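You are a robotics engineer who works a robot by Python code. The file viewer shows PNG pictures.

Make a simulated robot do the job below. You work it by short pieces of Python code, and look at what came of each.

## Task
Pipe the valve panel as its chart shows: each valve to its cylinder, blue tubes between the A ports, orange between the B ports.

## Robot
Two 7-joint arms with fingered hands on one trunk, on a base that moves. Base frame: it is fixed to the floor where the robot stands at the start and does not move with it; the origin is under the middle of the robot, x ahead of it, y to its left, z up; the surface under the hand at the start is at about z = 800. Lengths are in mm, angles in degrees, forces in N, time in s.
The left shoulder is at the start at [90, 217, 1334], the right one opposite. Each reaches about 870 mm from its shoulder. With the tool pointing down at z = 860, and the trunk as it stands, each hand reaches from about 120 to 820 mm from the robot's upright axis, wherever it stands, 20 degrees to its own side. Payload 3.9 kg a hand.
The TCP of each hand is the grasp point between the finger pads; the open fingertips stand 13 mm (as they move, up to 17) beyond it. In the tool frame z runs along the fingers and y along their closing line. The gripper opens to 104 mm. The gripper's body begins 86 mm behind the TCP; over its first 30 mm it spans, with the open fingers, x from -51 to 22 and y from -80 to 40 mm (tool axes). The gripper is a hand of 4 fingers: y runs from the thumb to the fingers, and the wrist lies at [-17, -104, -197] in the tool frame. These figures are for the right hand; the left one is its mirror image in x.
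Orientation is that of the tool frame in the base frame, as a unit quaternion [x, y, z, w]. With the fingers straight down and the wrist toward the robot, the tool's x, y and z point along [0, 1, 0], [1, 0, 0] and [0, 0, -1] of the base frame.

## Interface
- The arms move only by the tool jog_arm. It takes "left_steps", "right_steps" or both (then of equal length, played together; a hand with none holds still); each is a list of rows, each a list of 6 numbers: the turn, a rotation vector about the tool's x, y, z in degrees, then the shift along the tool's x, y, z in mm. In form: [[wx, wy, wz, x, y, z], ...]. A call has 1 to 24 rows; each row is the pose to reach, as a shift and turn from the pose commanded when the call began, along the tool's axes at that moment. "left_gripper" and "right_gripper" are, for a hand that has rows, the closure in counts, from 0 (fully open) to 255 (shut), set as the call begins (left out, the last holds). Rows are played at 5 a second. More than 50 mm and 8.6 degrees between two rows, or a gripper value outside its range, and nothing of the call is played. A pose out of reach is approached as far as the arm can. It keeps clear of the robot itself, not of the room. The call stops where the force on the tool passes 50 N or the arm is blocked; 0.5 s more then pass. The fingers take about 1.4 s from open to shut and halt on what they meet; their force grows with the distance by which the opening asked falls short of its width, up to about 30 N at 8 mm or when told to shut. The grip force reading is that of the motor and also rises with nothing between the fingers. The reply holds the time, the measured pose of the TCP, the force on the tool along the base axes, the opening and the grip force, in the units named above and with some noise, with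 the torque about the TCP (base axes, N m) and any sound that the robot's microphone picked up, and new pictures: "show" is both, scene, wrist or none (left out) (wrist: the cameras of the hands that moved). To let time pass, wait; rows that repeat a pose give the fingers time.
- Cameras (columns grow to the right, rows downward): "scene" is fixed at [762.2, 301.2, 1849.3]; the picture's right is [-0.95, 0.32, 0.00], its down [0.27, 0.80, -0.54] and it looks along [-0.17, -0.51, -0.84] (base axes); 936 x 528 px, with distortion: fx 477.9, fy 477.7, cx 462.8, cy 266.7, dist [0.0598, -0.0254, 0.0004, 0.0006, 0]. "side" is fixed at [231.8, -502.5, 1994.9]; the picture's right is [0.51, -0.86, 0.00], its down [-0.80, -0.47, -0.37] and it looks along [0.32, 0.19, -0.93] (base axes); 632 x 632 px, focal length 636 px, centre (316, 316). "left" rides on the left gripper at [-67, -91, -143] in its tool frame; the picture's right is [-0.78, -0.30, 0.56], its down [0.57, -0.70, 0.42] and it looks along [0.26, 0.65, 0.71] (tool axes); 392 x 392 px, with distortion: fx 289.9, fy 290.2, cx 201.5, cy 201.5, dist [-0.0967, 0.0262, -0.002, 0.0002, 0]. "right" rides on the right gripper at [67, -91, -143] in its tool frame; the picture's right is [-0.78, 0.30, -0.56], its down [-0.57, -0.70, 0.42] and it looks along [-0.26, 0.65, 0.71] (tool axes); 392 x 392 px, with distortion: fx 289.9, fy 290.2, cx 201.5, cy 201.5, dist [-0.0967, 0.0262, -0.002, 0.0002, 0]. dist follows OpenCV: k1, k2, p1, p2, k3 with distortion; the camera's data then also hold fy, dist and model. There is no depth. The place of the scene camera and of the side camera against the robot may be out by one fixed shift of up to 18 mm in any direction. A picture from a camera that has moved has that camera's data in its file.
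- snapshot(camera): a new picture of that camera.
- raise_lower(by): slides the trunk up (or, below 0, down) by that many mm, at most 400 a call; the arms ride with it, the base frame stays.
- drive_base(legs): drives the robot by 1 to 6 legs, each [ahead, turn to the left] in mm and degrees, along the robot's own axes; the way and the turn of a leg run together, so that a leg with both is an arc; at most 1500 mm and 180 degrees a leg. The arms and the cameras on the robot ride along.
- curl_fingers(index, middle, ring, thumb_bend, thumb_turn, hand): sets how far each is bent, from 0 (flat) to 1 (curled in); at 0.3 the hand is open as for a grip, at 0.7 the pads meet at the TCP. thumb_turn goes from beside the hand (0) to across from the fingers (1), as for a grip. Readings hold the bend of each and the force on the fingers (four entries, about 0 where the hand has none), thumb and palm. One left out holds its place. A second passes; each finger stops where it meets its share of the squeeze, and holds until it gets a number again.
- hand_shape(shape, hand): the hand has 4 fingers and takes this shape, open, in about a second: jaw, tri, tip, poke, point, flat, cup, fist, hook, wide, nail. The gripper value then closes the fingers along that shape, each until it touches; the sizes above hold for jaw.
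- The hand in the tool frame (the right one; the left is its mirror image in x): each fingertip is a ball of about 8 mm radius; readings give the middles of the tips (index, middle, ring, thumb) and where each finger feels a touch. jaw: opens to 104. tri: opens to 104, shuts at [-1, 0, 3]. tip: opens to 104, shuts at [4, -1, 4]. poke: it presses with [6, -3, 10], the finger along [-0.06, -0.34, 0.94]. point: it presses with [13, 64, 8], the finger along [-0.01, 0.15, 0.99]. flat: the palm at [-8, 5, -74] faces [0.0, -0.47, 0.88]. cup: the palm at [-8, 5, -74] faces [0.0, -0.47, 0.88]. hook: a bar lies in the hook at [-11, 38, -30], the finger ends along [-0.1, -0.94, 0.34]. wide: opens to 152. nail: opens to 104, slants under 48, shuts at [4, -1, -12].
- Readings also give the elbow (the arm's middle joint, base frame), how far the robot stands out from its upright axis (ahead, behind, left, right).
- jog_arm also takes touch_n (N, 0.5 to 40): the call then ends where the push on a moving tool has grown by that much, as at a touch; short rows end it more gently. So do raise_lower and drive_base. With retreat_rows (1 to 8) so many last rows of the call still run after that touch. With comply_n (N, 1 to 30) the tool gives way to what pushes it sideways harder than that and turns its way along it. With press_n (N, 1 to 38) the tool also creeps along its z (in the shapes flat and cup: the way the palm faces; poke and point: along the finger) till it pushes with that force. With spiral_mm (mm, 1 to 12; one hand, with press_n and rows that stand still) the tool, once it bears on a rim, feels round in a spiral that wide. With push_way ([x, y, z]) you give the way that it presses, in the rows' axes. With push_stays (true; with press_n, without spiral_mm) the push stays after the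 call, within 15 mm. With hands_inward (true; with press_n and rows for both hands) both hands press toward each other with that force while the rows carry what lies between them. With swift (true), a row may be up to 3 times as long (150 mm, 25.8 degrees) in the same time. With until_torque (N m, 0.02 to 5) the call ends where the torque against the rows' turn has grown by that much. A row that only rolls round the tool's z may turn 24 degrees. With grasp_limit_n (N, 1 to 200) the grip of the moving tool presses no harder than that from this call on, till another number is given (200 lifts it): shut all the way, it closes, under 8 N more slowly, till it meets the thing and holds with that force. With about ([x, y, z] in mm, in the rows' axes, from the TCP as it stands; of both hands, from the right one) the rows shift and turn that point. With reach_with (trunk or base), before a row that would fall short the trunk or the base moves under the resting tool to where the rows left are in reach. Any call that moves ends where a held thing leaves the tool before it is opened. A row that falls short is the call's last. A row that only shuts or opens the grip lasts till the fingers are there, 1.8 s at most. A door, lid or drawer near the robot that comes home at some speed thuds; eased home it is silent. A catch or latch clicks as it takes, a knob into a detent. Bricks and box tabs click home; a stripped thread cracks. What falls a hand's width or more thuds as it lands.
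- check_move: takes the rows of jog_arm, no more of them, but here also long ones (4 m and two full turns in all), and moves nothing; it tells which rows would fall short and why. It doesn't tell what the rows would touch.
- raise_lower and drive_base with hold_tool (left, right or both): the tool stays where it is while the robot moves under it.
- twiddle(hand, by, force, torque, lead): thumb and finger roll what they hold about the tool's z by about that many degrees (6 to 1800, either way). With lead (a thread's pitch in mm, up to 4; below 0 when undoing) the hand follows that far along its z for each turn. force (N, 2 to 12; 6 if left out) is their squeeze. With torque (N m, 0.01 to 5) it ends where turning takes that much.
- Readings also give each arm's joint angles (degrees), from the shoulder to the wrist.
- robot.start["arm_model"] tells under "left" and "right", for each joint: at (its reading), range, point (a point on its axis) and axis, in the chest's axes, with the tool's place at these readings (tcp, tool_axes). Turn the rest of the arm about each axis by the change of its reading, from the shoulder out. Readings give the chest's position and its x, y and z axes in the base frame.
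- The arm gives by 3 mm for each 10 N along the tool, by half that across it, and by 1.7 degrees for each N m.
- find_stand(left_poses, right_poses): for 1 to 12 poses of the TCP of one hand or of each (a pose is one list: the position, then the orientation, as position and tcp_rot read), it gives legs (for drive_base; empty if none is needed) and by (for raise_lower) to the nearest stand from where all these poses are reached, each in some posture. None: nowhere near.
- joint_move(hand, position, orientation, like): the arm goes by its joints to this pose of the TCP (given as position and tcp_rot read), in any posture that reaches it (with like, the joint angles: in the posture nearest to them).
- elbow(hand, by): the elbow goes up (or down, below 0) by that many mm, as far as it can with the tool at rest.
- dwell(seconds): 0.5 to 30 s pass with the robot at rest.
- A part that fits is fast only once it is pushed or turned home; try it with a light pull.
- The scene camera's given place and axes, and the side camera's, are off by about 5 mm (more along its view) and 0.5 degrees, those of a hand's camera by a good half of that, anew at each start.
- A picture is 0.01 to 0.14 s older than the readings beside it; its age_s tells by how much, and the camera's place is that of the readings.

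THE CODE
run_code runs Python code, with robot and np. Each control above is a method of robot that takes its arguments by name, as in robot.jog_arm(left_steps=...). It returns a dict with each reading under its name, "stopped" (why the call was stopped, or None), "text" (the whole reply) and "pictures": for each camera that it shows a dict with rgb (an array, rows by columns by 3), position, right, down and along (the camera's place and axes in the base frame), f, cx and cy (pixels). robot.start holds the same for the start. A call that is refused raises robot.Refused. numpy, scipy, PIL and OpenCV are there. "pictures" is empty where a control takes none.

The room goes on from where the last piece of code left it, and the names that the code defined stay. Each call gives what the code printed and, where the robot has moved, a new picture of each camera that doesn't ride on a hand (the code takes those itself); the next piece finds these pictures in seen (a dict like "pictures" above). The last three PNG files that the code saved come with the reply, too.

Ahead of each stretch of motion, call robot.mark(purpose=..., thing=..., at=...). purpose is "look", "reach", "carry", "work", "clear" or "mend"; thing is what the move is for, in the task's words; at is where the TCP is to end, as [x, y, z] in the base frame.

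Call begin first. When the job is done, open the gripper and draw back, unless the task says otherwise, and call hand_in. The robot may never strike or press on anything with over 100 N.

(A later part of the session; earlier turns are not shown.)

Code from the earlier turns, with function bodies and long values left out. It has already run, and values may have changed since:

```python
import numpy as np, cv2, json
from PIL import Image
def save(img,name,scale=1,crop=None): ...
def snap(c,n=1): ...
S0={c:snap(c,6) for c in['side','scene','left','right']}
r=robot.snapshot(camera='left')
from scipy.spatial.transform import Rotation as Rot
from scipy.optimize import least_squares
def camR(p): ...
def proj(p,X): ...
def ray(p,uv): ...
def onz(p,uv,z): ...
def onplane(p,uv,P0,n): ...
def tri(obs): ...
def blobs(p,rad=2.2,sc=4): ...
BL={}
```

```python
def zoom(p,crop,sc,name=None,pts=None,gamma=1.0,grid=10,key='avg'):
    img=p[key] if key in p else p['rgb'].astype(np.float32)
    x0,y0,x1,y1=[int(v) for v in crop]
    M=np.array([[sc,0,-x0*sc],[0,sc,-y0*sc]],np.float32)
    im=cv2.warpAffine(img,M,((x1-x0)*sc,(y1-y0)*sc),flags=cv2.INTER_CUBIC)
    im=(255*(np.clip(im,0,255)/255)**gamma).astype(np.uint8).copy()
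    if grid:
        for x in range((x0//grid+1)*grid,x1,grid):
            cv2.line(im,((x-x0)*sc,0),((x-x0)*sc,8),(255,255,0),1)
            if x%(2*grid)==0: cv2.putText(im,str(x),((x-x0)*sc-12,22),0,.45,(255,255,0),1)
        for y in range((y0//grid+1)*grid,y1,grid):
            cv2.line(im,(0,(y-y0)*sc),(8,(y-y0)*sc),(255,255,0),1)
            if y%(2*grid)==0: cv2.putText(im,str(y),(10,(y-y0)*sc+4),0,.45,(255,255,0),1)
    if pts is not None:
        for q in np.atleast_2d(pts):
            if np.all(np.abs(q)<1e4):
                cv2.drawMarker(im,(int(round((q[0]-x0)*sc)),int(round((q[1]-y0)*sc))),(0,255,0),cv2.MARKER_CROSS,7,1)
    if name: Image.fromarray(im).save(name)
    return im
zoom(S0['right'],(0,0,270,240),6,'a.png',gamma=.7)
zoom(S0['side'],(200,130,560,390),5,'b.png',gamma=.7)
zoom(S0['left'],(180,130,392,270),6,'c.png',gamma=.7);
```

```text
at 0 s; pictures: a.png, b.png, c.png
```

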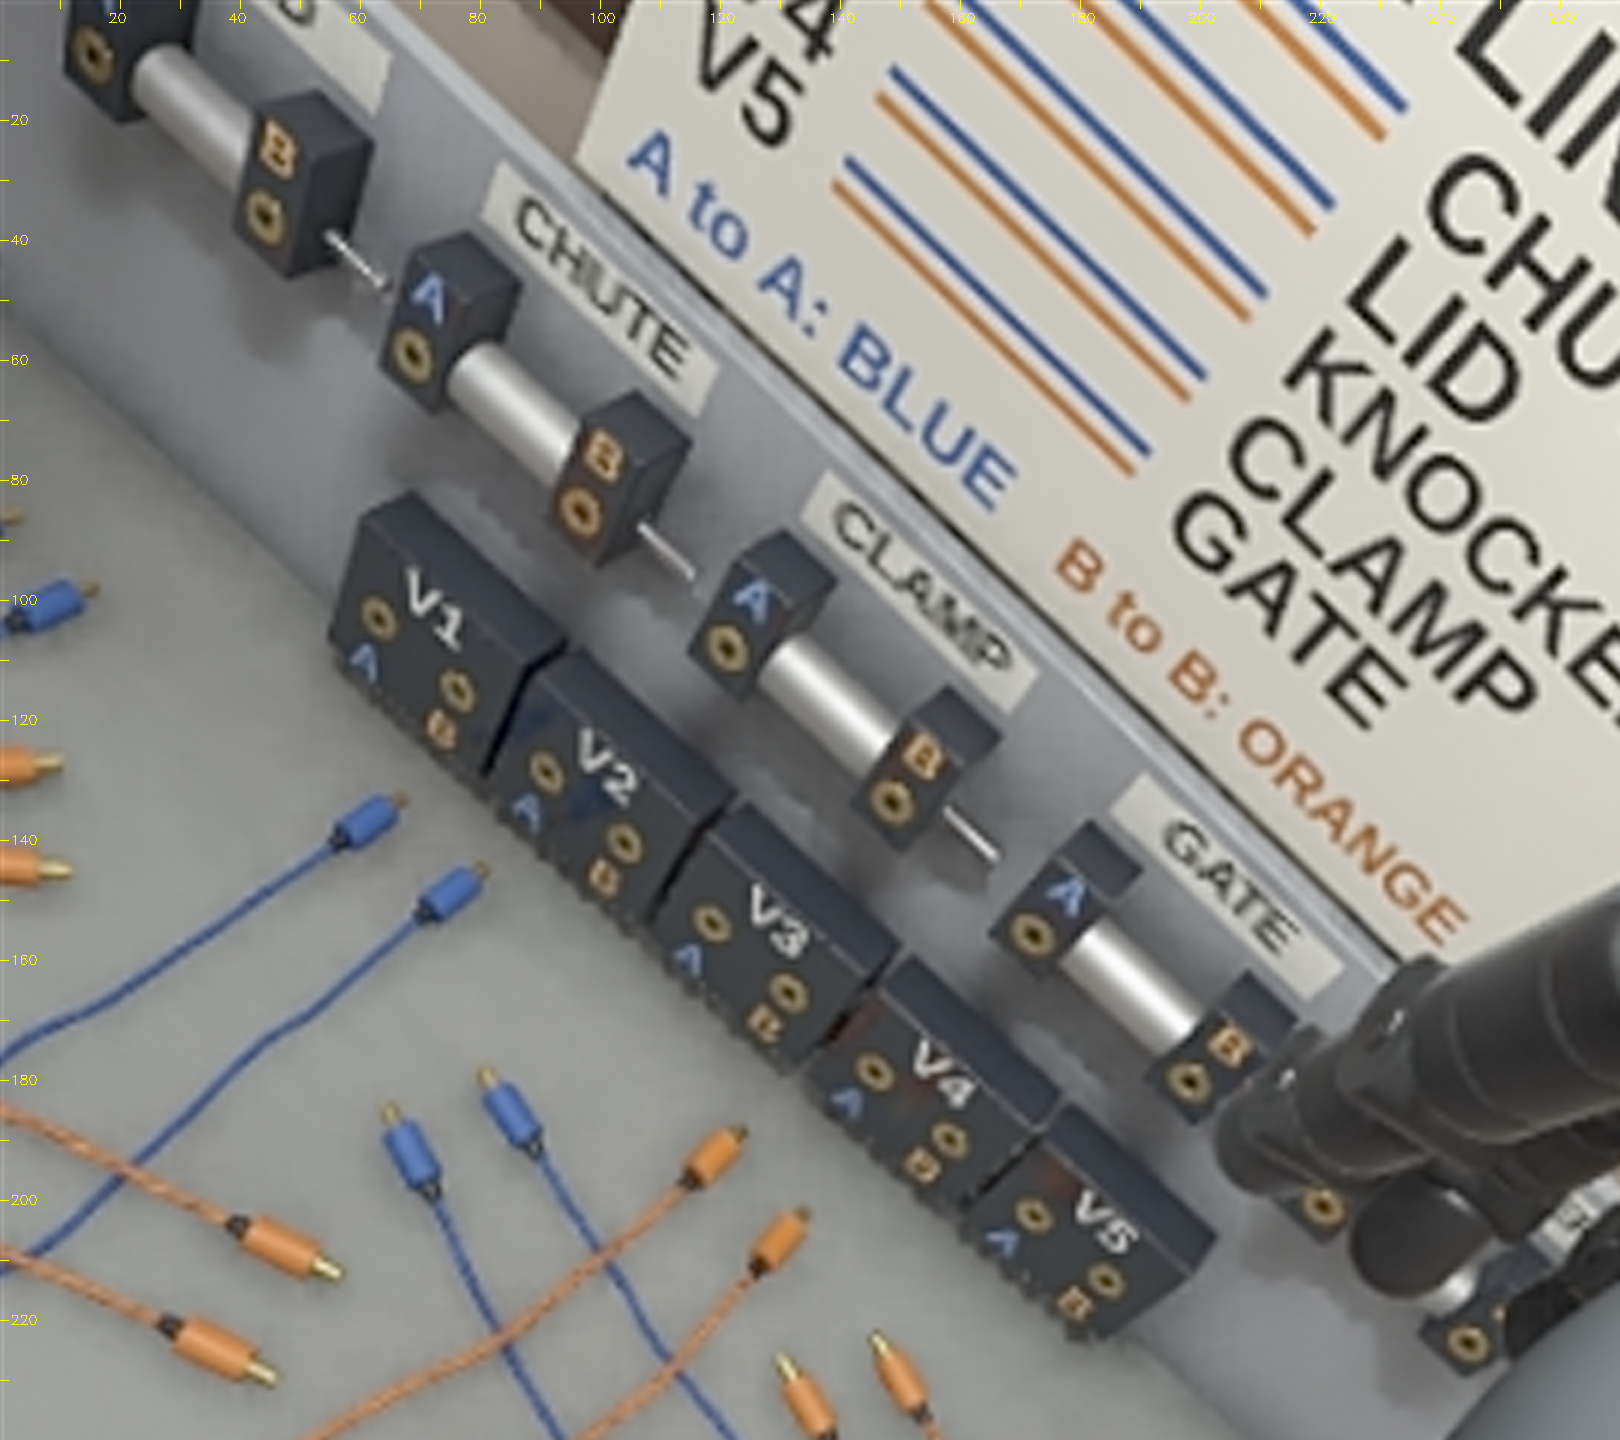

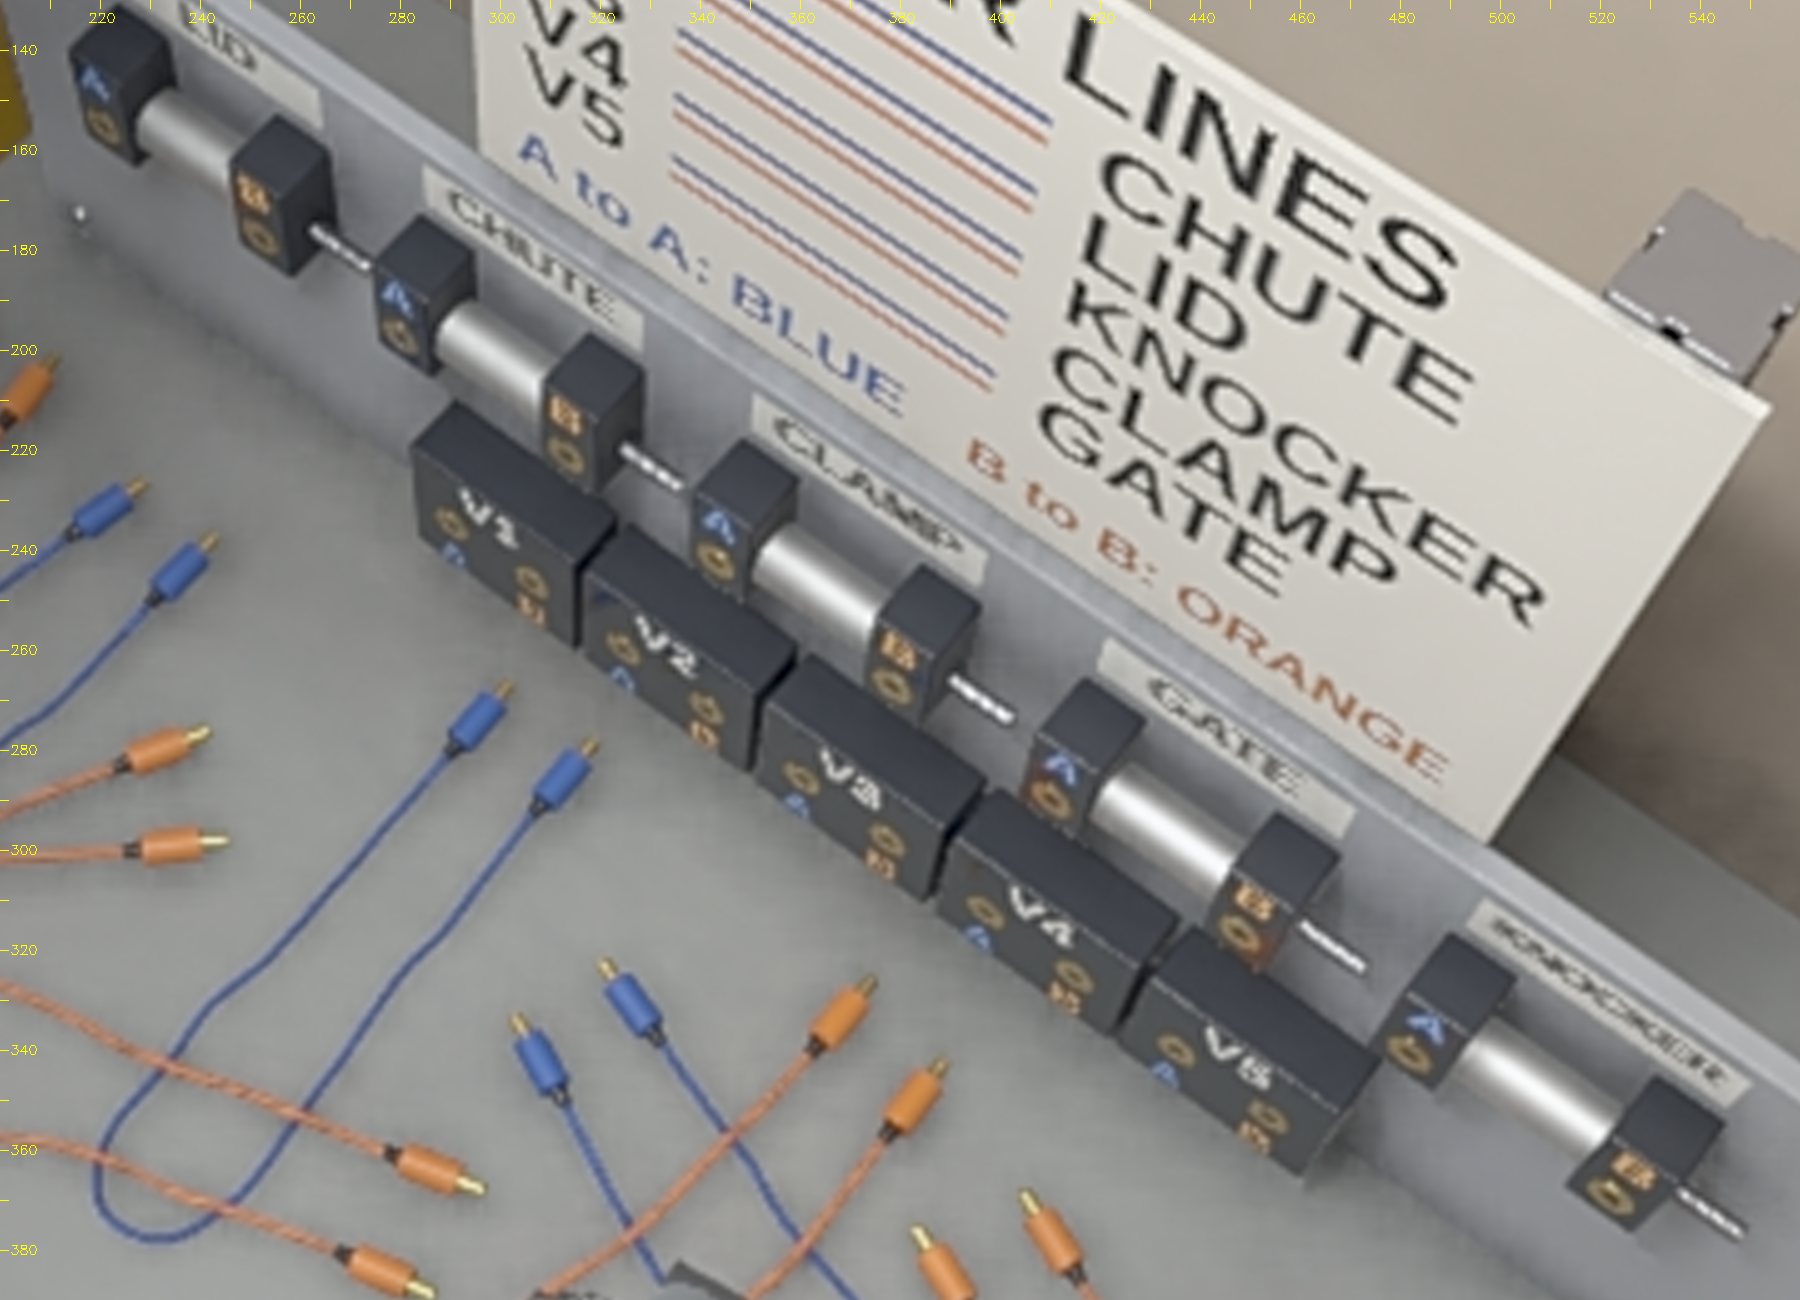

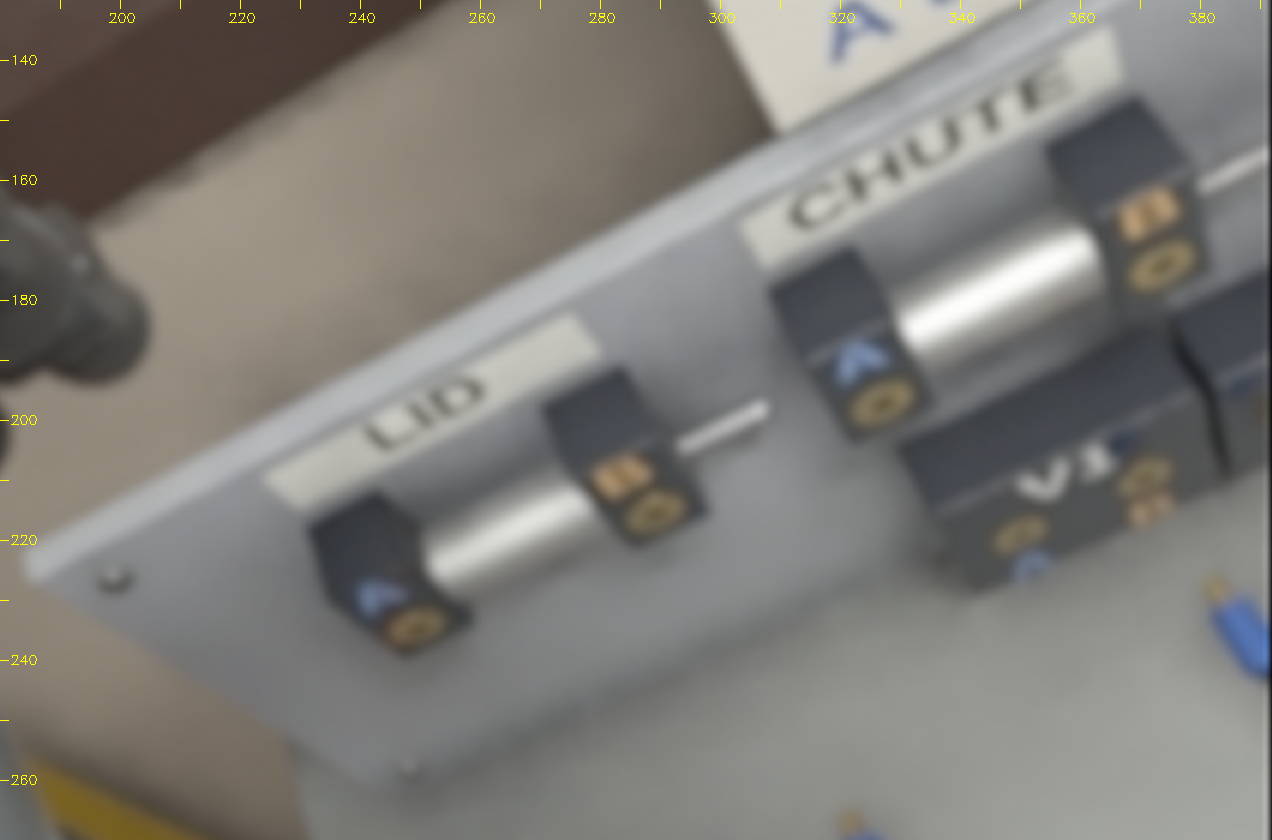

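```python
PN=['LA','LB','CA','CB','MA','MB','GA','GB','KA','KB','1A','1B','2A','2B','3A','3B','4A','4B','5A','5B']
obs=[]
for n,q in zip(PN,[(93,56),(265,217),(413,355),(580,511),(726,649),(891,802),(1032,933),(1189,1081),(1322,1206),(1468,1341),(378,618),(457,692),(546,774),(624,845),(711,923),(788,993),(874,1071),(949,1140),(1033,1215),(1106,1281)]):
    obs.append(('right',n,np.array(q)/6,.25))
for n,q in zip(PN,[(102,127),(259,238),(399,336),(566,456),(715,562),(891,687),(1050,799),(1240,934),(1410,1055),(1611,1197),(451,523),(531,582),(623,649),(706,710),(801,778),(886,841),(985,912),(1073,977),(1176,1051),(1268,1118)]):
    obs.append(('side',n,np.array(q)/5+[200,130],.25))
for n,q in zip(['LA','LB','CA','CB','1A','1B'],[(415,629),(654,511),(881,403),(1162,266),(1020,536),(1145,475)]):
    obs.append(('left',n,np.array(q)/6+[180,130],.3))
plug0={'O1a':(742,120),'O1b':(736,76),'B1a':(703,15),'B1b':(696,-30),'O2a':(622,-68),'O2b':(589,-96),'O3a':(526,-259),'O3b':(481,-264),'B2a':(701,-174),'B2b':(696,-217),'B3a':(626,-293),'B3b':(586,-274),'O4a':(663,-366),'O4b':(647,-408),'O5a':(625,-482),'O5b':(591,-453),'B4a':(457,-482),'B4b':(412,-470),'B5a':(550,-700),'B5b':(545,-747)}
for c in S0:
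    for col,uv,a in BL[c]:
        X=onz(S0[c],uv,807)[0]
        h,w=S0[c]['rgb'].shape[:2]
        if min(uv[0],w-uv[0])<7: continue
        for n,q in plug0.items():
            if n[0].lower()==col and np.hypot(*(X[:2]-q))<16:
                if c=='scene' and n in('O3b','B3b'): continue
                obs.append((c,n,uv,.45))
names=PN+list(plug0)
X0={}
for n in names:
    o=[(S0[c],uv) for c,m,uv,s in obs if m==n]
    X0[n]=tri(o) if len(o)>1 and n in PN else np.r_[plug0[n],807]
cams=list(S0)
def adj(p,d):
    q=dict(p); R=Rot.from_rotvec(np.radians(d[3:6])).as_matrix()@camR(p)
    q['position']=np.array(p['position'])+d[:3]; q['right'],q['down'],q['along']=R.T
    return q
def unpack(x):
    C={c:adj(S0[c],x[6*i:6*i+6]) for i,c in enumerate(cams)}
    k=24; sh=x[k:k+3]; zp=x[k+3]; k+=4
    P={}
    for n in PN: P[n]=x[k:k+3]; k+=3
    for n in plug0: P[n]=np.r_[x[k:k+2],zp]; k+=2
    return C,P,sh
def res(x):
    C,P,sh=unpack(x); r=[]
    for c,n,uv,s in obs: r+=list((proj(C[c],P[n])[0]-uv)/s)
    for i,c in enumerate(cams):
        d=x[6*i:6*i+6]
        if c in('side','scene'): r+=list((d[:3]-sh)/4)+list(d[3:]/.35)
        else: r+=list(d[:3]/2)+list(d[3:]/.2)
    r+=list(sh/8)
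    for g in(PN[:10],PN[10:]):
        z=np.array([P[n][2] for n in g]); r+=list((z-z.mean())/.3)
    return np.array(r)
x0=np.r_[np.zeros(27),807,np.concatenate([X0[n] for n in PN]),np.concatenate([X0[n][:2] for n in plug0])]
s=least_squares(res,x0,loss='soft_l1')
C0,P0,sh=unpack(s.x)
print('rms',np.sqrt(np.mean(s.fun**2)),sh)
for i,c in enumerate(cams): print(c,s.x[6*i:6*i+6].round(2))
for n in names: print(n,P0[n].round(1))
```

```text
rms 0.39971544780804835 [-4.3981169   2.14956605 -3.10540331]
side [-3.95  1.43 -3.98  0.15 -0.03 -0.22]
scene [-5.91  3.43 -2.98  0.17  0.1   0.27]
left [ 1.39 -0.89 -2.15 -0.1   0.06  0.14]
right [-1.    0.72  2.89  0.26 -0.23 -0.12]
LA [774.3  36.7 974.6]
LB [762.5 -42.7 974.6]
CA [ 751.8 -111.6  974.6]
CB [ 739.2 -190.8  974.6]
MA [ 728.8 -259.9  974.6]
MB [ 716.9 -338.8  974.6]
GA [ 706.7 -407.6  974.6]
GB [ 694.5 -487.2  974.6]
KA [ 683.9 -556.5  974.6]
KB [ 672.2 -635.4  974.6]
1A [ 748.8 -130.2  854.7]
1B [ 742.5 -172.2  854.6]
2A [ 735.  -219.4  854.6]
2B [ 728.4 -261.3  854.6]
3A [ 721.6 -308.   854.6]
3B [ 714.9 -349.7  854.7]
4A [ 708.  -396.8  854.6]
4B [ 701.2 -438.5  854.7]
5A [ 694.3 -485.9  854.7]
5B [ 687.8 -527.7  854.7]
O1a [738.8 121.  808.2]
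O1b [733.9  77.  808.2]
B1a [700.8  16.2 808.2]
B1b [693.1 -28.  808.2]
O2a [619.5 -66.1 808.2]
O2b [586.6 -94.4 808.2]
O3a [ 521.9 -256.9  808.2]
O3b [ 477.4 -262.   808.2]
B2a [ 697.  -171.9  808.2]
B2b [ 692.  -215.5  808.2]
B3a [ 621.2 -290.7  808.2]
B3b [ 581.8 -271.3  808.2]
O4a [ 658.7 -363.9  808.2]
O4b [ 642.6 -405.3  808.2]
O5a [ 619.7 -479.1  808.2]
O5b [ 585.9 -450.3  808.2]
B4a [ 452.3 -478.2  808.2]
B4b [ 408.  -466.6  808.2]
B5a [ 544.4 -695.3  808.2]
B5b [ 539.5 -742.5  808.2]
at 0 s; pictures: none, as the robot has not moved
```

```python
def topview(p,z,xr,yr,sc,gamma=.8,key='avg'):
    # picture: up = +x, left = +y
    xs=np.arange(xr[1],xr[0],-1/sc); ys=np.arange(yr[1],yr[0],-1/sc)
    Xg,Yg=np.meshgrid(xs,ys,indexing='ij')
    uv=proj(p,np.c_[Xg.ravel(),Yg.ravel(),np.full(Xg.size,z)]).reshape(*Xg.shape,2).astype(np.float32)
    img=p[key] if key in p else p['rgb'].astype(np.float32)
    im=cv2.remap(img,uv[...,0],uv[...,1],cv2.INTER_CUBIC)
    im=(255*(np.clip(im,0,255)/255)**gamma).astype(np.uint8).copy()
    st=50 if sc<3 else 10
    for x in range(int(xr[0]//st+1)*st,int(xr[1]),st):
        r=int((xr[1]-x)*sc); cv2.line(im,(0,r),(8,r),(255,255,0),1); cv2.putText(im,str(x),(10,r+4),0,.4,(255,255,0),1)
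    for y in range(int(yr[0]//st+1)*st,int(yr[1]),st):
        c=int((yr[1]-y)*sc); cv2.line(im,(c,0),(c,8),(255,255,0),1); cv2.putText(im,str(y),(c-14,20),0,.4,(255,255,0),1)
    return im
Image.fromarray(topview(C0['side'],804,(240,860),(-860,260),1.6)).save('a.png')
Image.fromarray(topview(C0['scene'],804,(240,860),(-860,260),1.6)).save('b.png')
Image.fromarray(np.hstack([topview(C0['side'],808,(440,560),(-310,-210),8),topview(C0['right'],808,(440,560),(-310,-210),8)])).save('c.png')
```

```text
at 0 s; pictures: a.png, b.png, c.png
```

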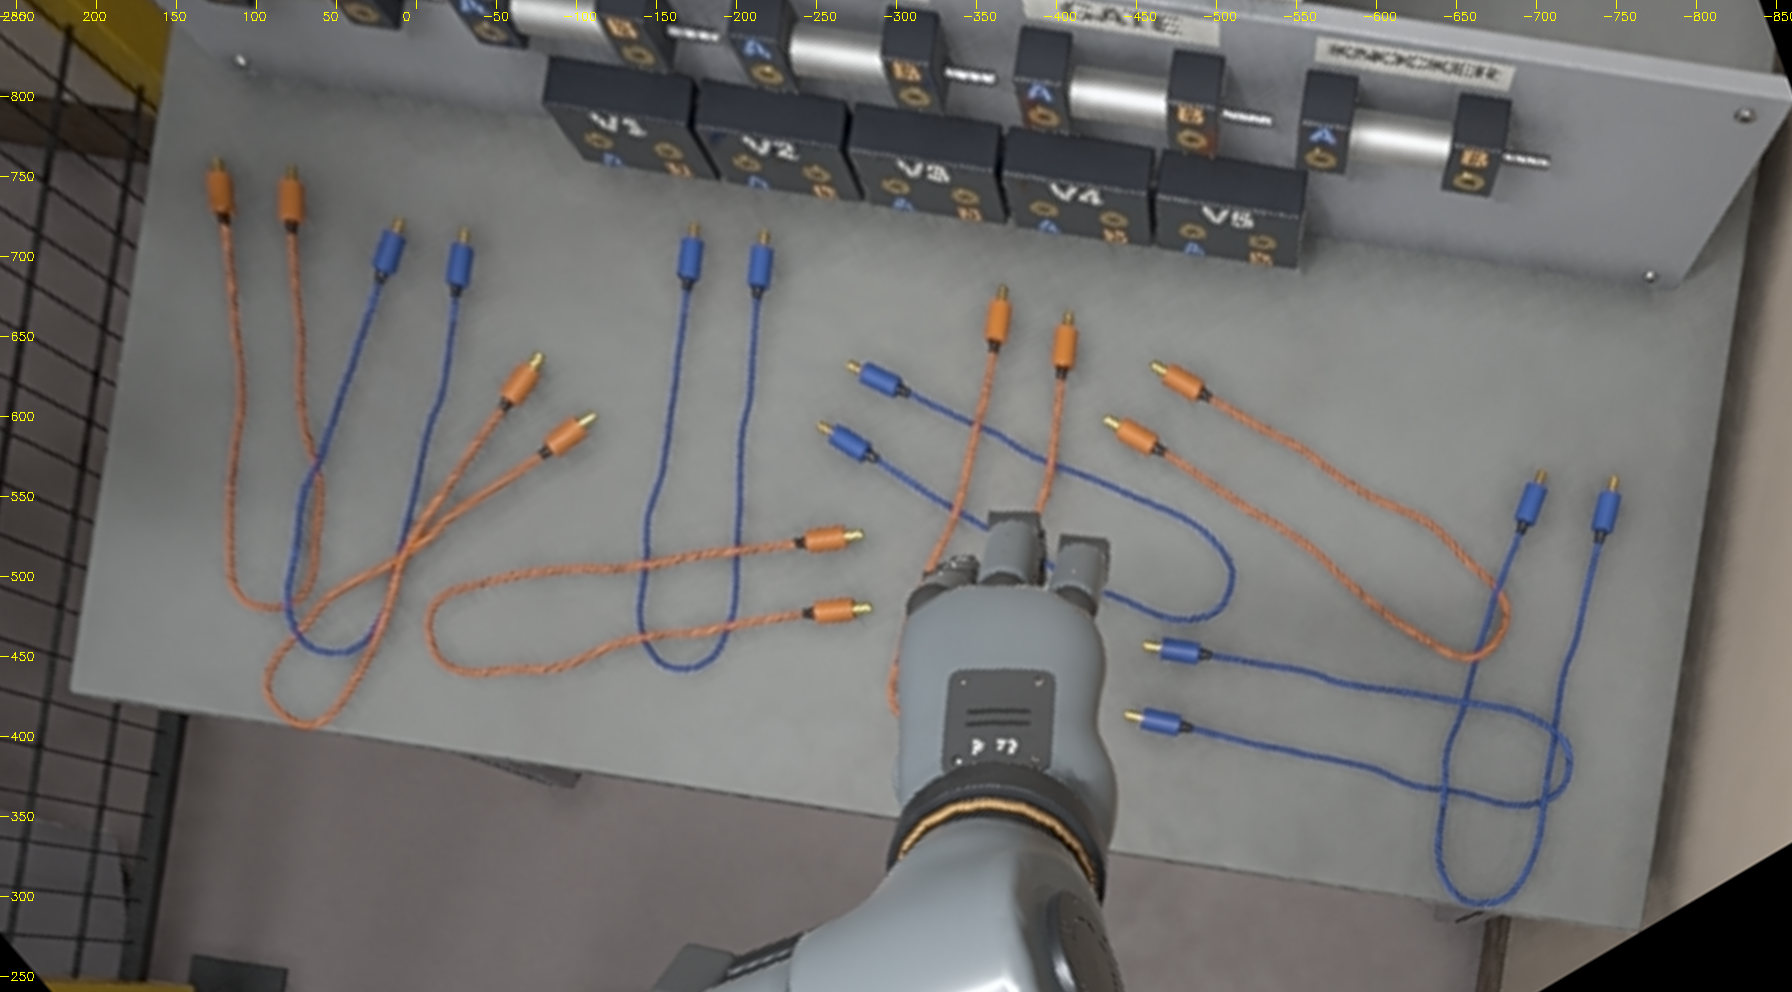

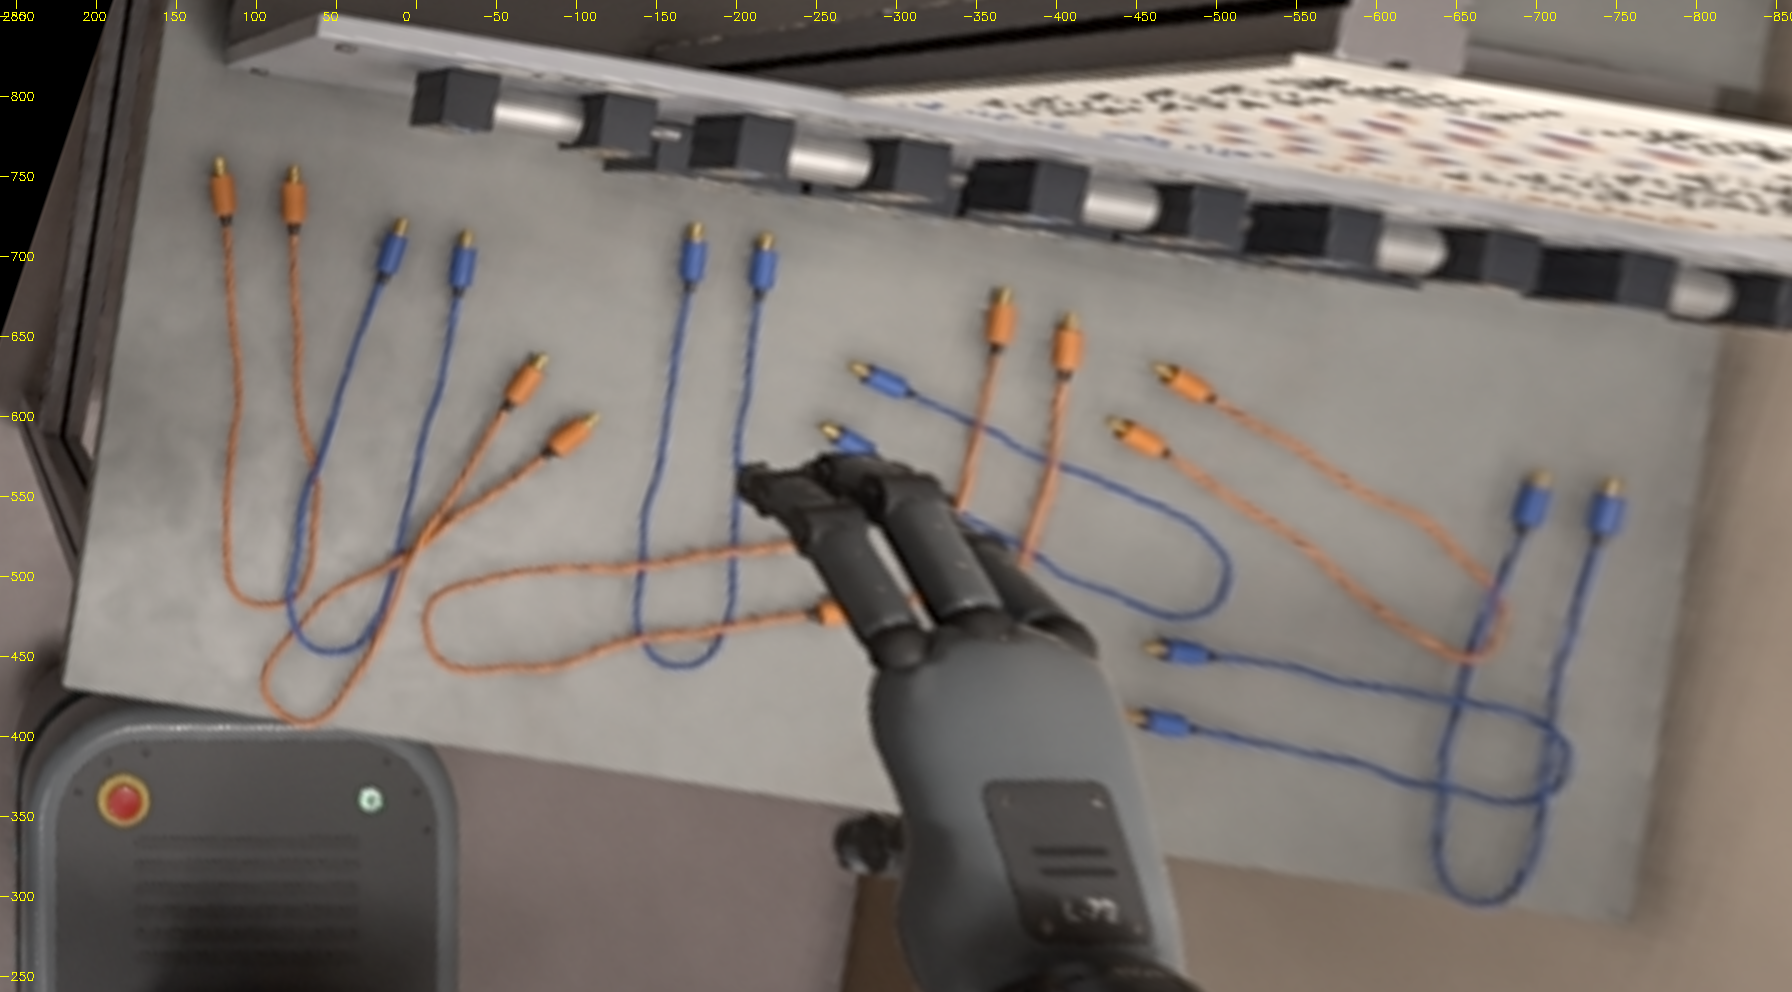

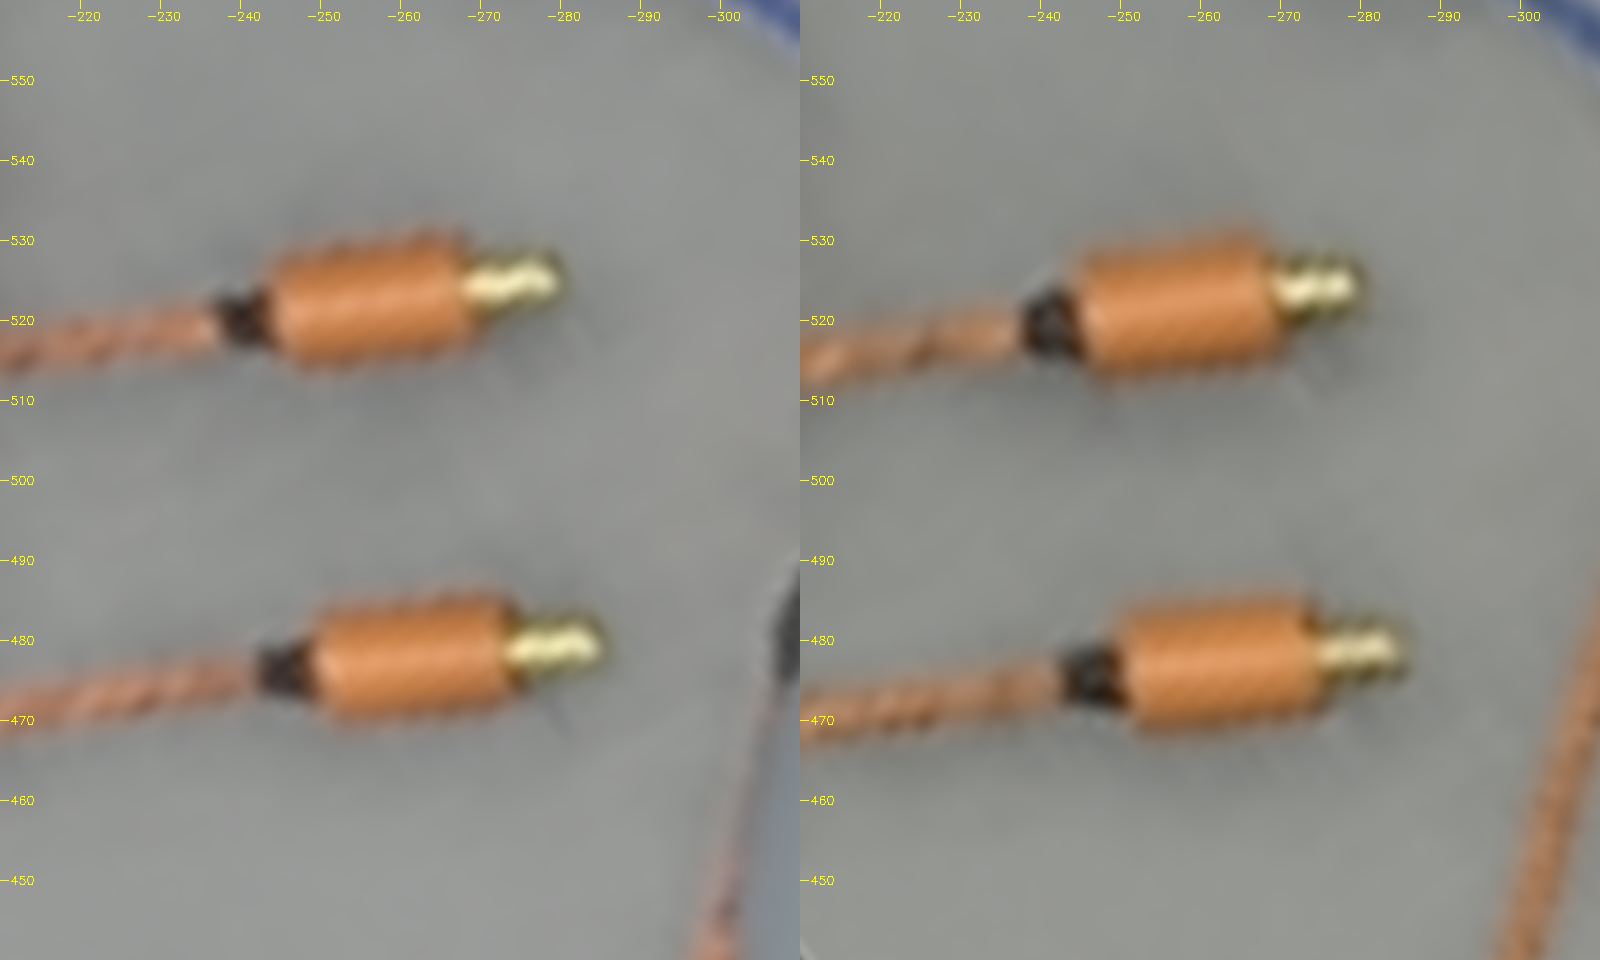

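```python
PP=np.array([P0[n] for n in PN])
c=PP[:,:2].mean(0); u_,s_,vt=np.linalg.svd(PP[:10,:2]-PP[:10,:2].mean(0)); U=np.r_[vt[0]*np.sign(vt[0][1]),0]; N=np.array([U[1],-U[0],0]); Z=np.array([0,0,1.])
PSI=np.degrees(np.arctan2(N[1],N[0])); ORG=np.r_[PP[:10,:2].mean(0),0]
def pan(X): 
    X=np.atleast_2d(X)-ORG; return np.c_[X@N,X@U,X[:,2]]
print(PSI,ORG)
for n in PN: print(n,pan(P0[n])[0].round(1))
def T2(r,s): return pan(tri([(C0['right'],np.array(r)/6),(C0['side'],np.array(s)/5+[200,130])]))[0].round(1)
print('V1 top front left',T2((362,517),(413,445)),'top back left',T2((412,490),(459,400)),'bottom front left',T2((330,640),(421,548)))
print('V5 top front right',T2((1183,1277),(1342,1112)),'back',T2((1216,1238),(1383,1060)))
print('CB top back left',T2((637,392),(592,334)),'top back right',T2((693,440),(645,368)))
print('chart bottom left',T2((577,163),(480,150)))
print('chart top right',pan(tri([(C0['right'],((1480-784)/2,172/2)),(C0['side'],(1771/5+200,408/5+130))])).round(1))
a=topview(C0['side'],804,(390,600),(-40,140),5); b=topview(C0['scene'],804,(390,600),(-40,140),5)
Image.fromarray(np.hstack([a,b])).save('a.png')
a=topview(C0['side'],804,(280,560),(-770,-600),4); b=topview(C0['scene'],804,(280,560),(-770,-600),4)
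Image.fromarray(np.hstack([a,b])).save('b.png')
a=zoom(S0['scene'],(440,0,680,320),4,gamma=.7); b=zoom(S0['side'],(0,0,200,320),4,gamma=.7)
Image.fromarray(np.hstack([a,b])).save('c.png')
```

```text
-8.655184965072303 [ 723.08624439 -299.39450469    0.        ]
LA [  0.  339.9 974.6]
LB [3.000e-01 2.597e+02 9.746e+02]
CA [2.000e-01 1.900e+02 9.746e+02]
CB [-4.000e-01  1.098e+02  9.746e+02]
MA [-3.000e-01  3.990e+01  9.746e+02]
MB [-2.000e-01 -3.990e+01  9.746e+02]
GA [ 1.000e-01 -1.095e+02  9.746e+02]
GB [   0.  -190.   974.6]
KA [-1.000e-01 -2.600e+02  9.746e+02]
KB [ 3.000e-01 -3.398e+02  9.746e+02]
1A [ -0.  171.1 854.7]
1B [  0.  128.6 854.6]
2A [-3.000e-01  8.090e+01  8.546e+02]
2B [-5.000e-01  3.850e+01  8.546e+02]
3A [-1.000e-01 -8.700e+00  8.546e+02]
3B [-5.000e-01 -5.090e+01  8.547e+02]
4A [-3.000e-01 -9.860e+01  8.546e+02]
4B [-7.000e-01 -1.409e+02  8.547e+02]
5A [-4.000e-01 -1.887e+02  8.547e+02]
5B [-5.000e-01 -2.310e+02  8.547e+02]
V1 top front left [  4.2 193.  888.2] top back left [ 30.  191.6 891.6] bottom front left [ -7.6 183.  832.5]
V5 top front right [   7.7 -251.9  881.2] back [  30.8 -252.6  888.4]
CB top back left [  29.6  122.  1008.3] top back right [  30.    97.  1009.6]
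chart bottom left [  40.9  180.6 1054.2]
chart top right [[  42.9 -240.6 1314.6]]
at 0 s; pictures: a.png, b.png, c.png
```

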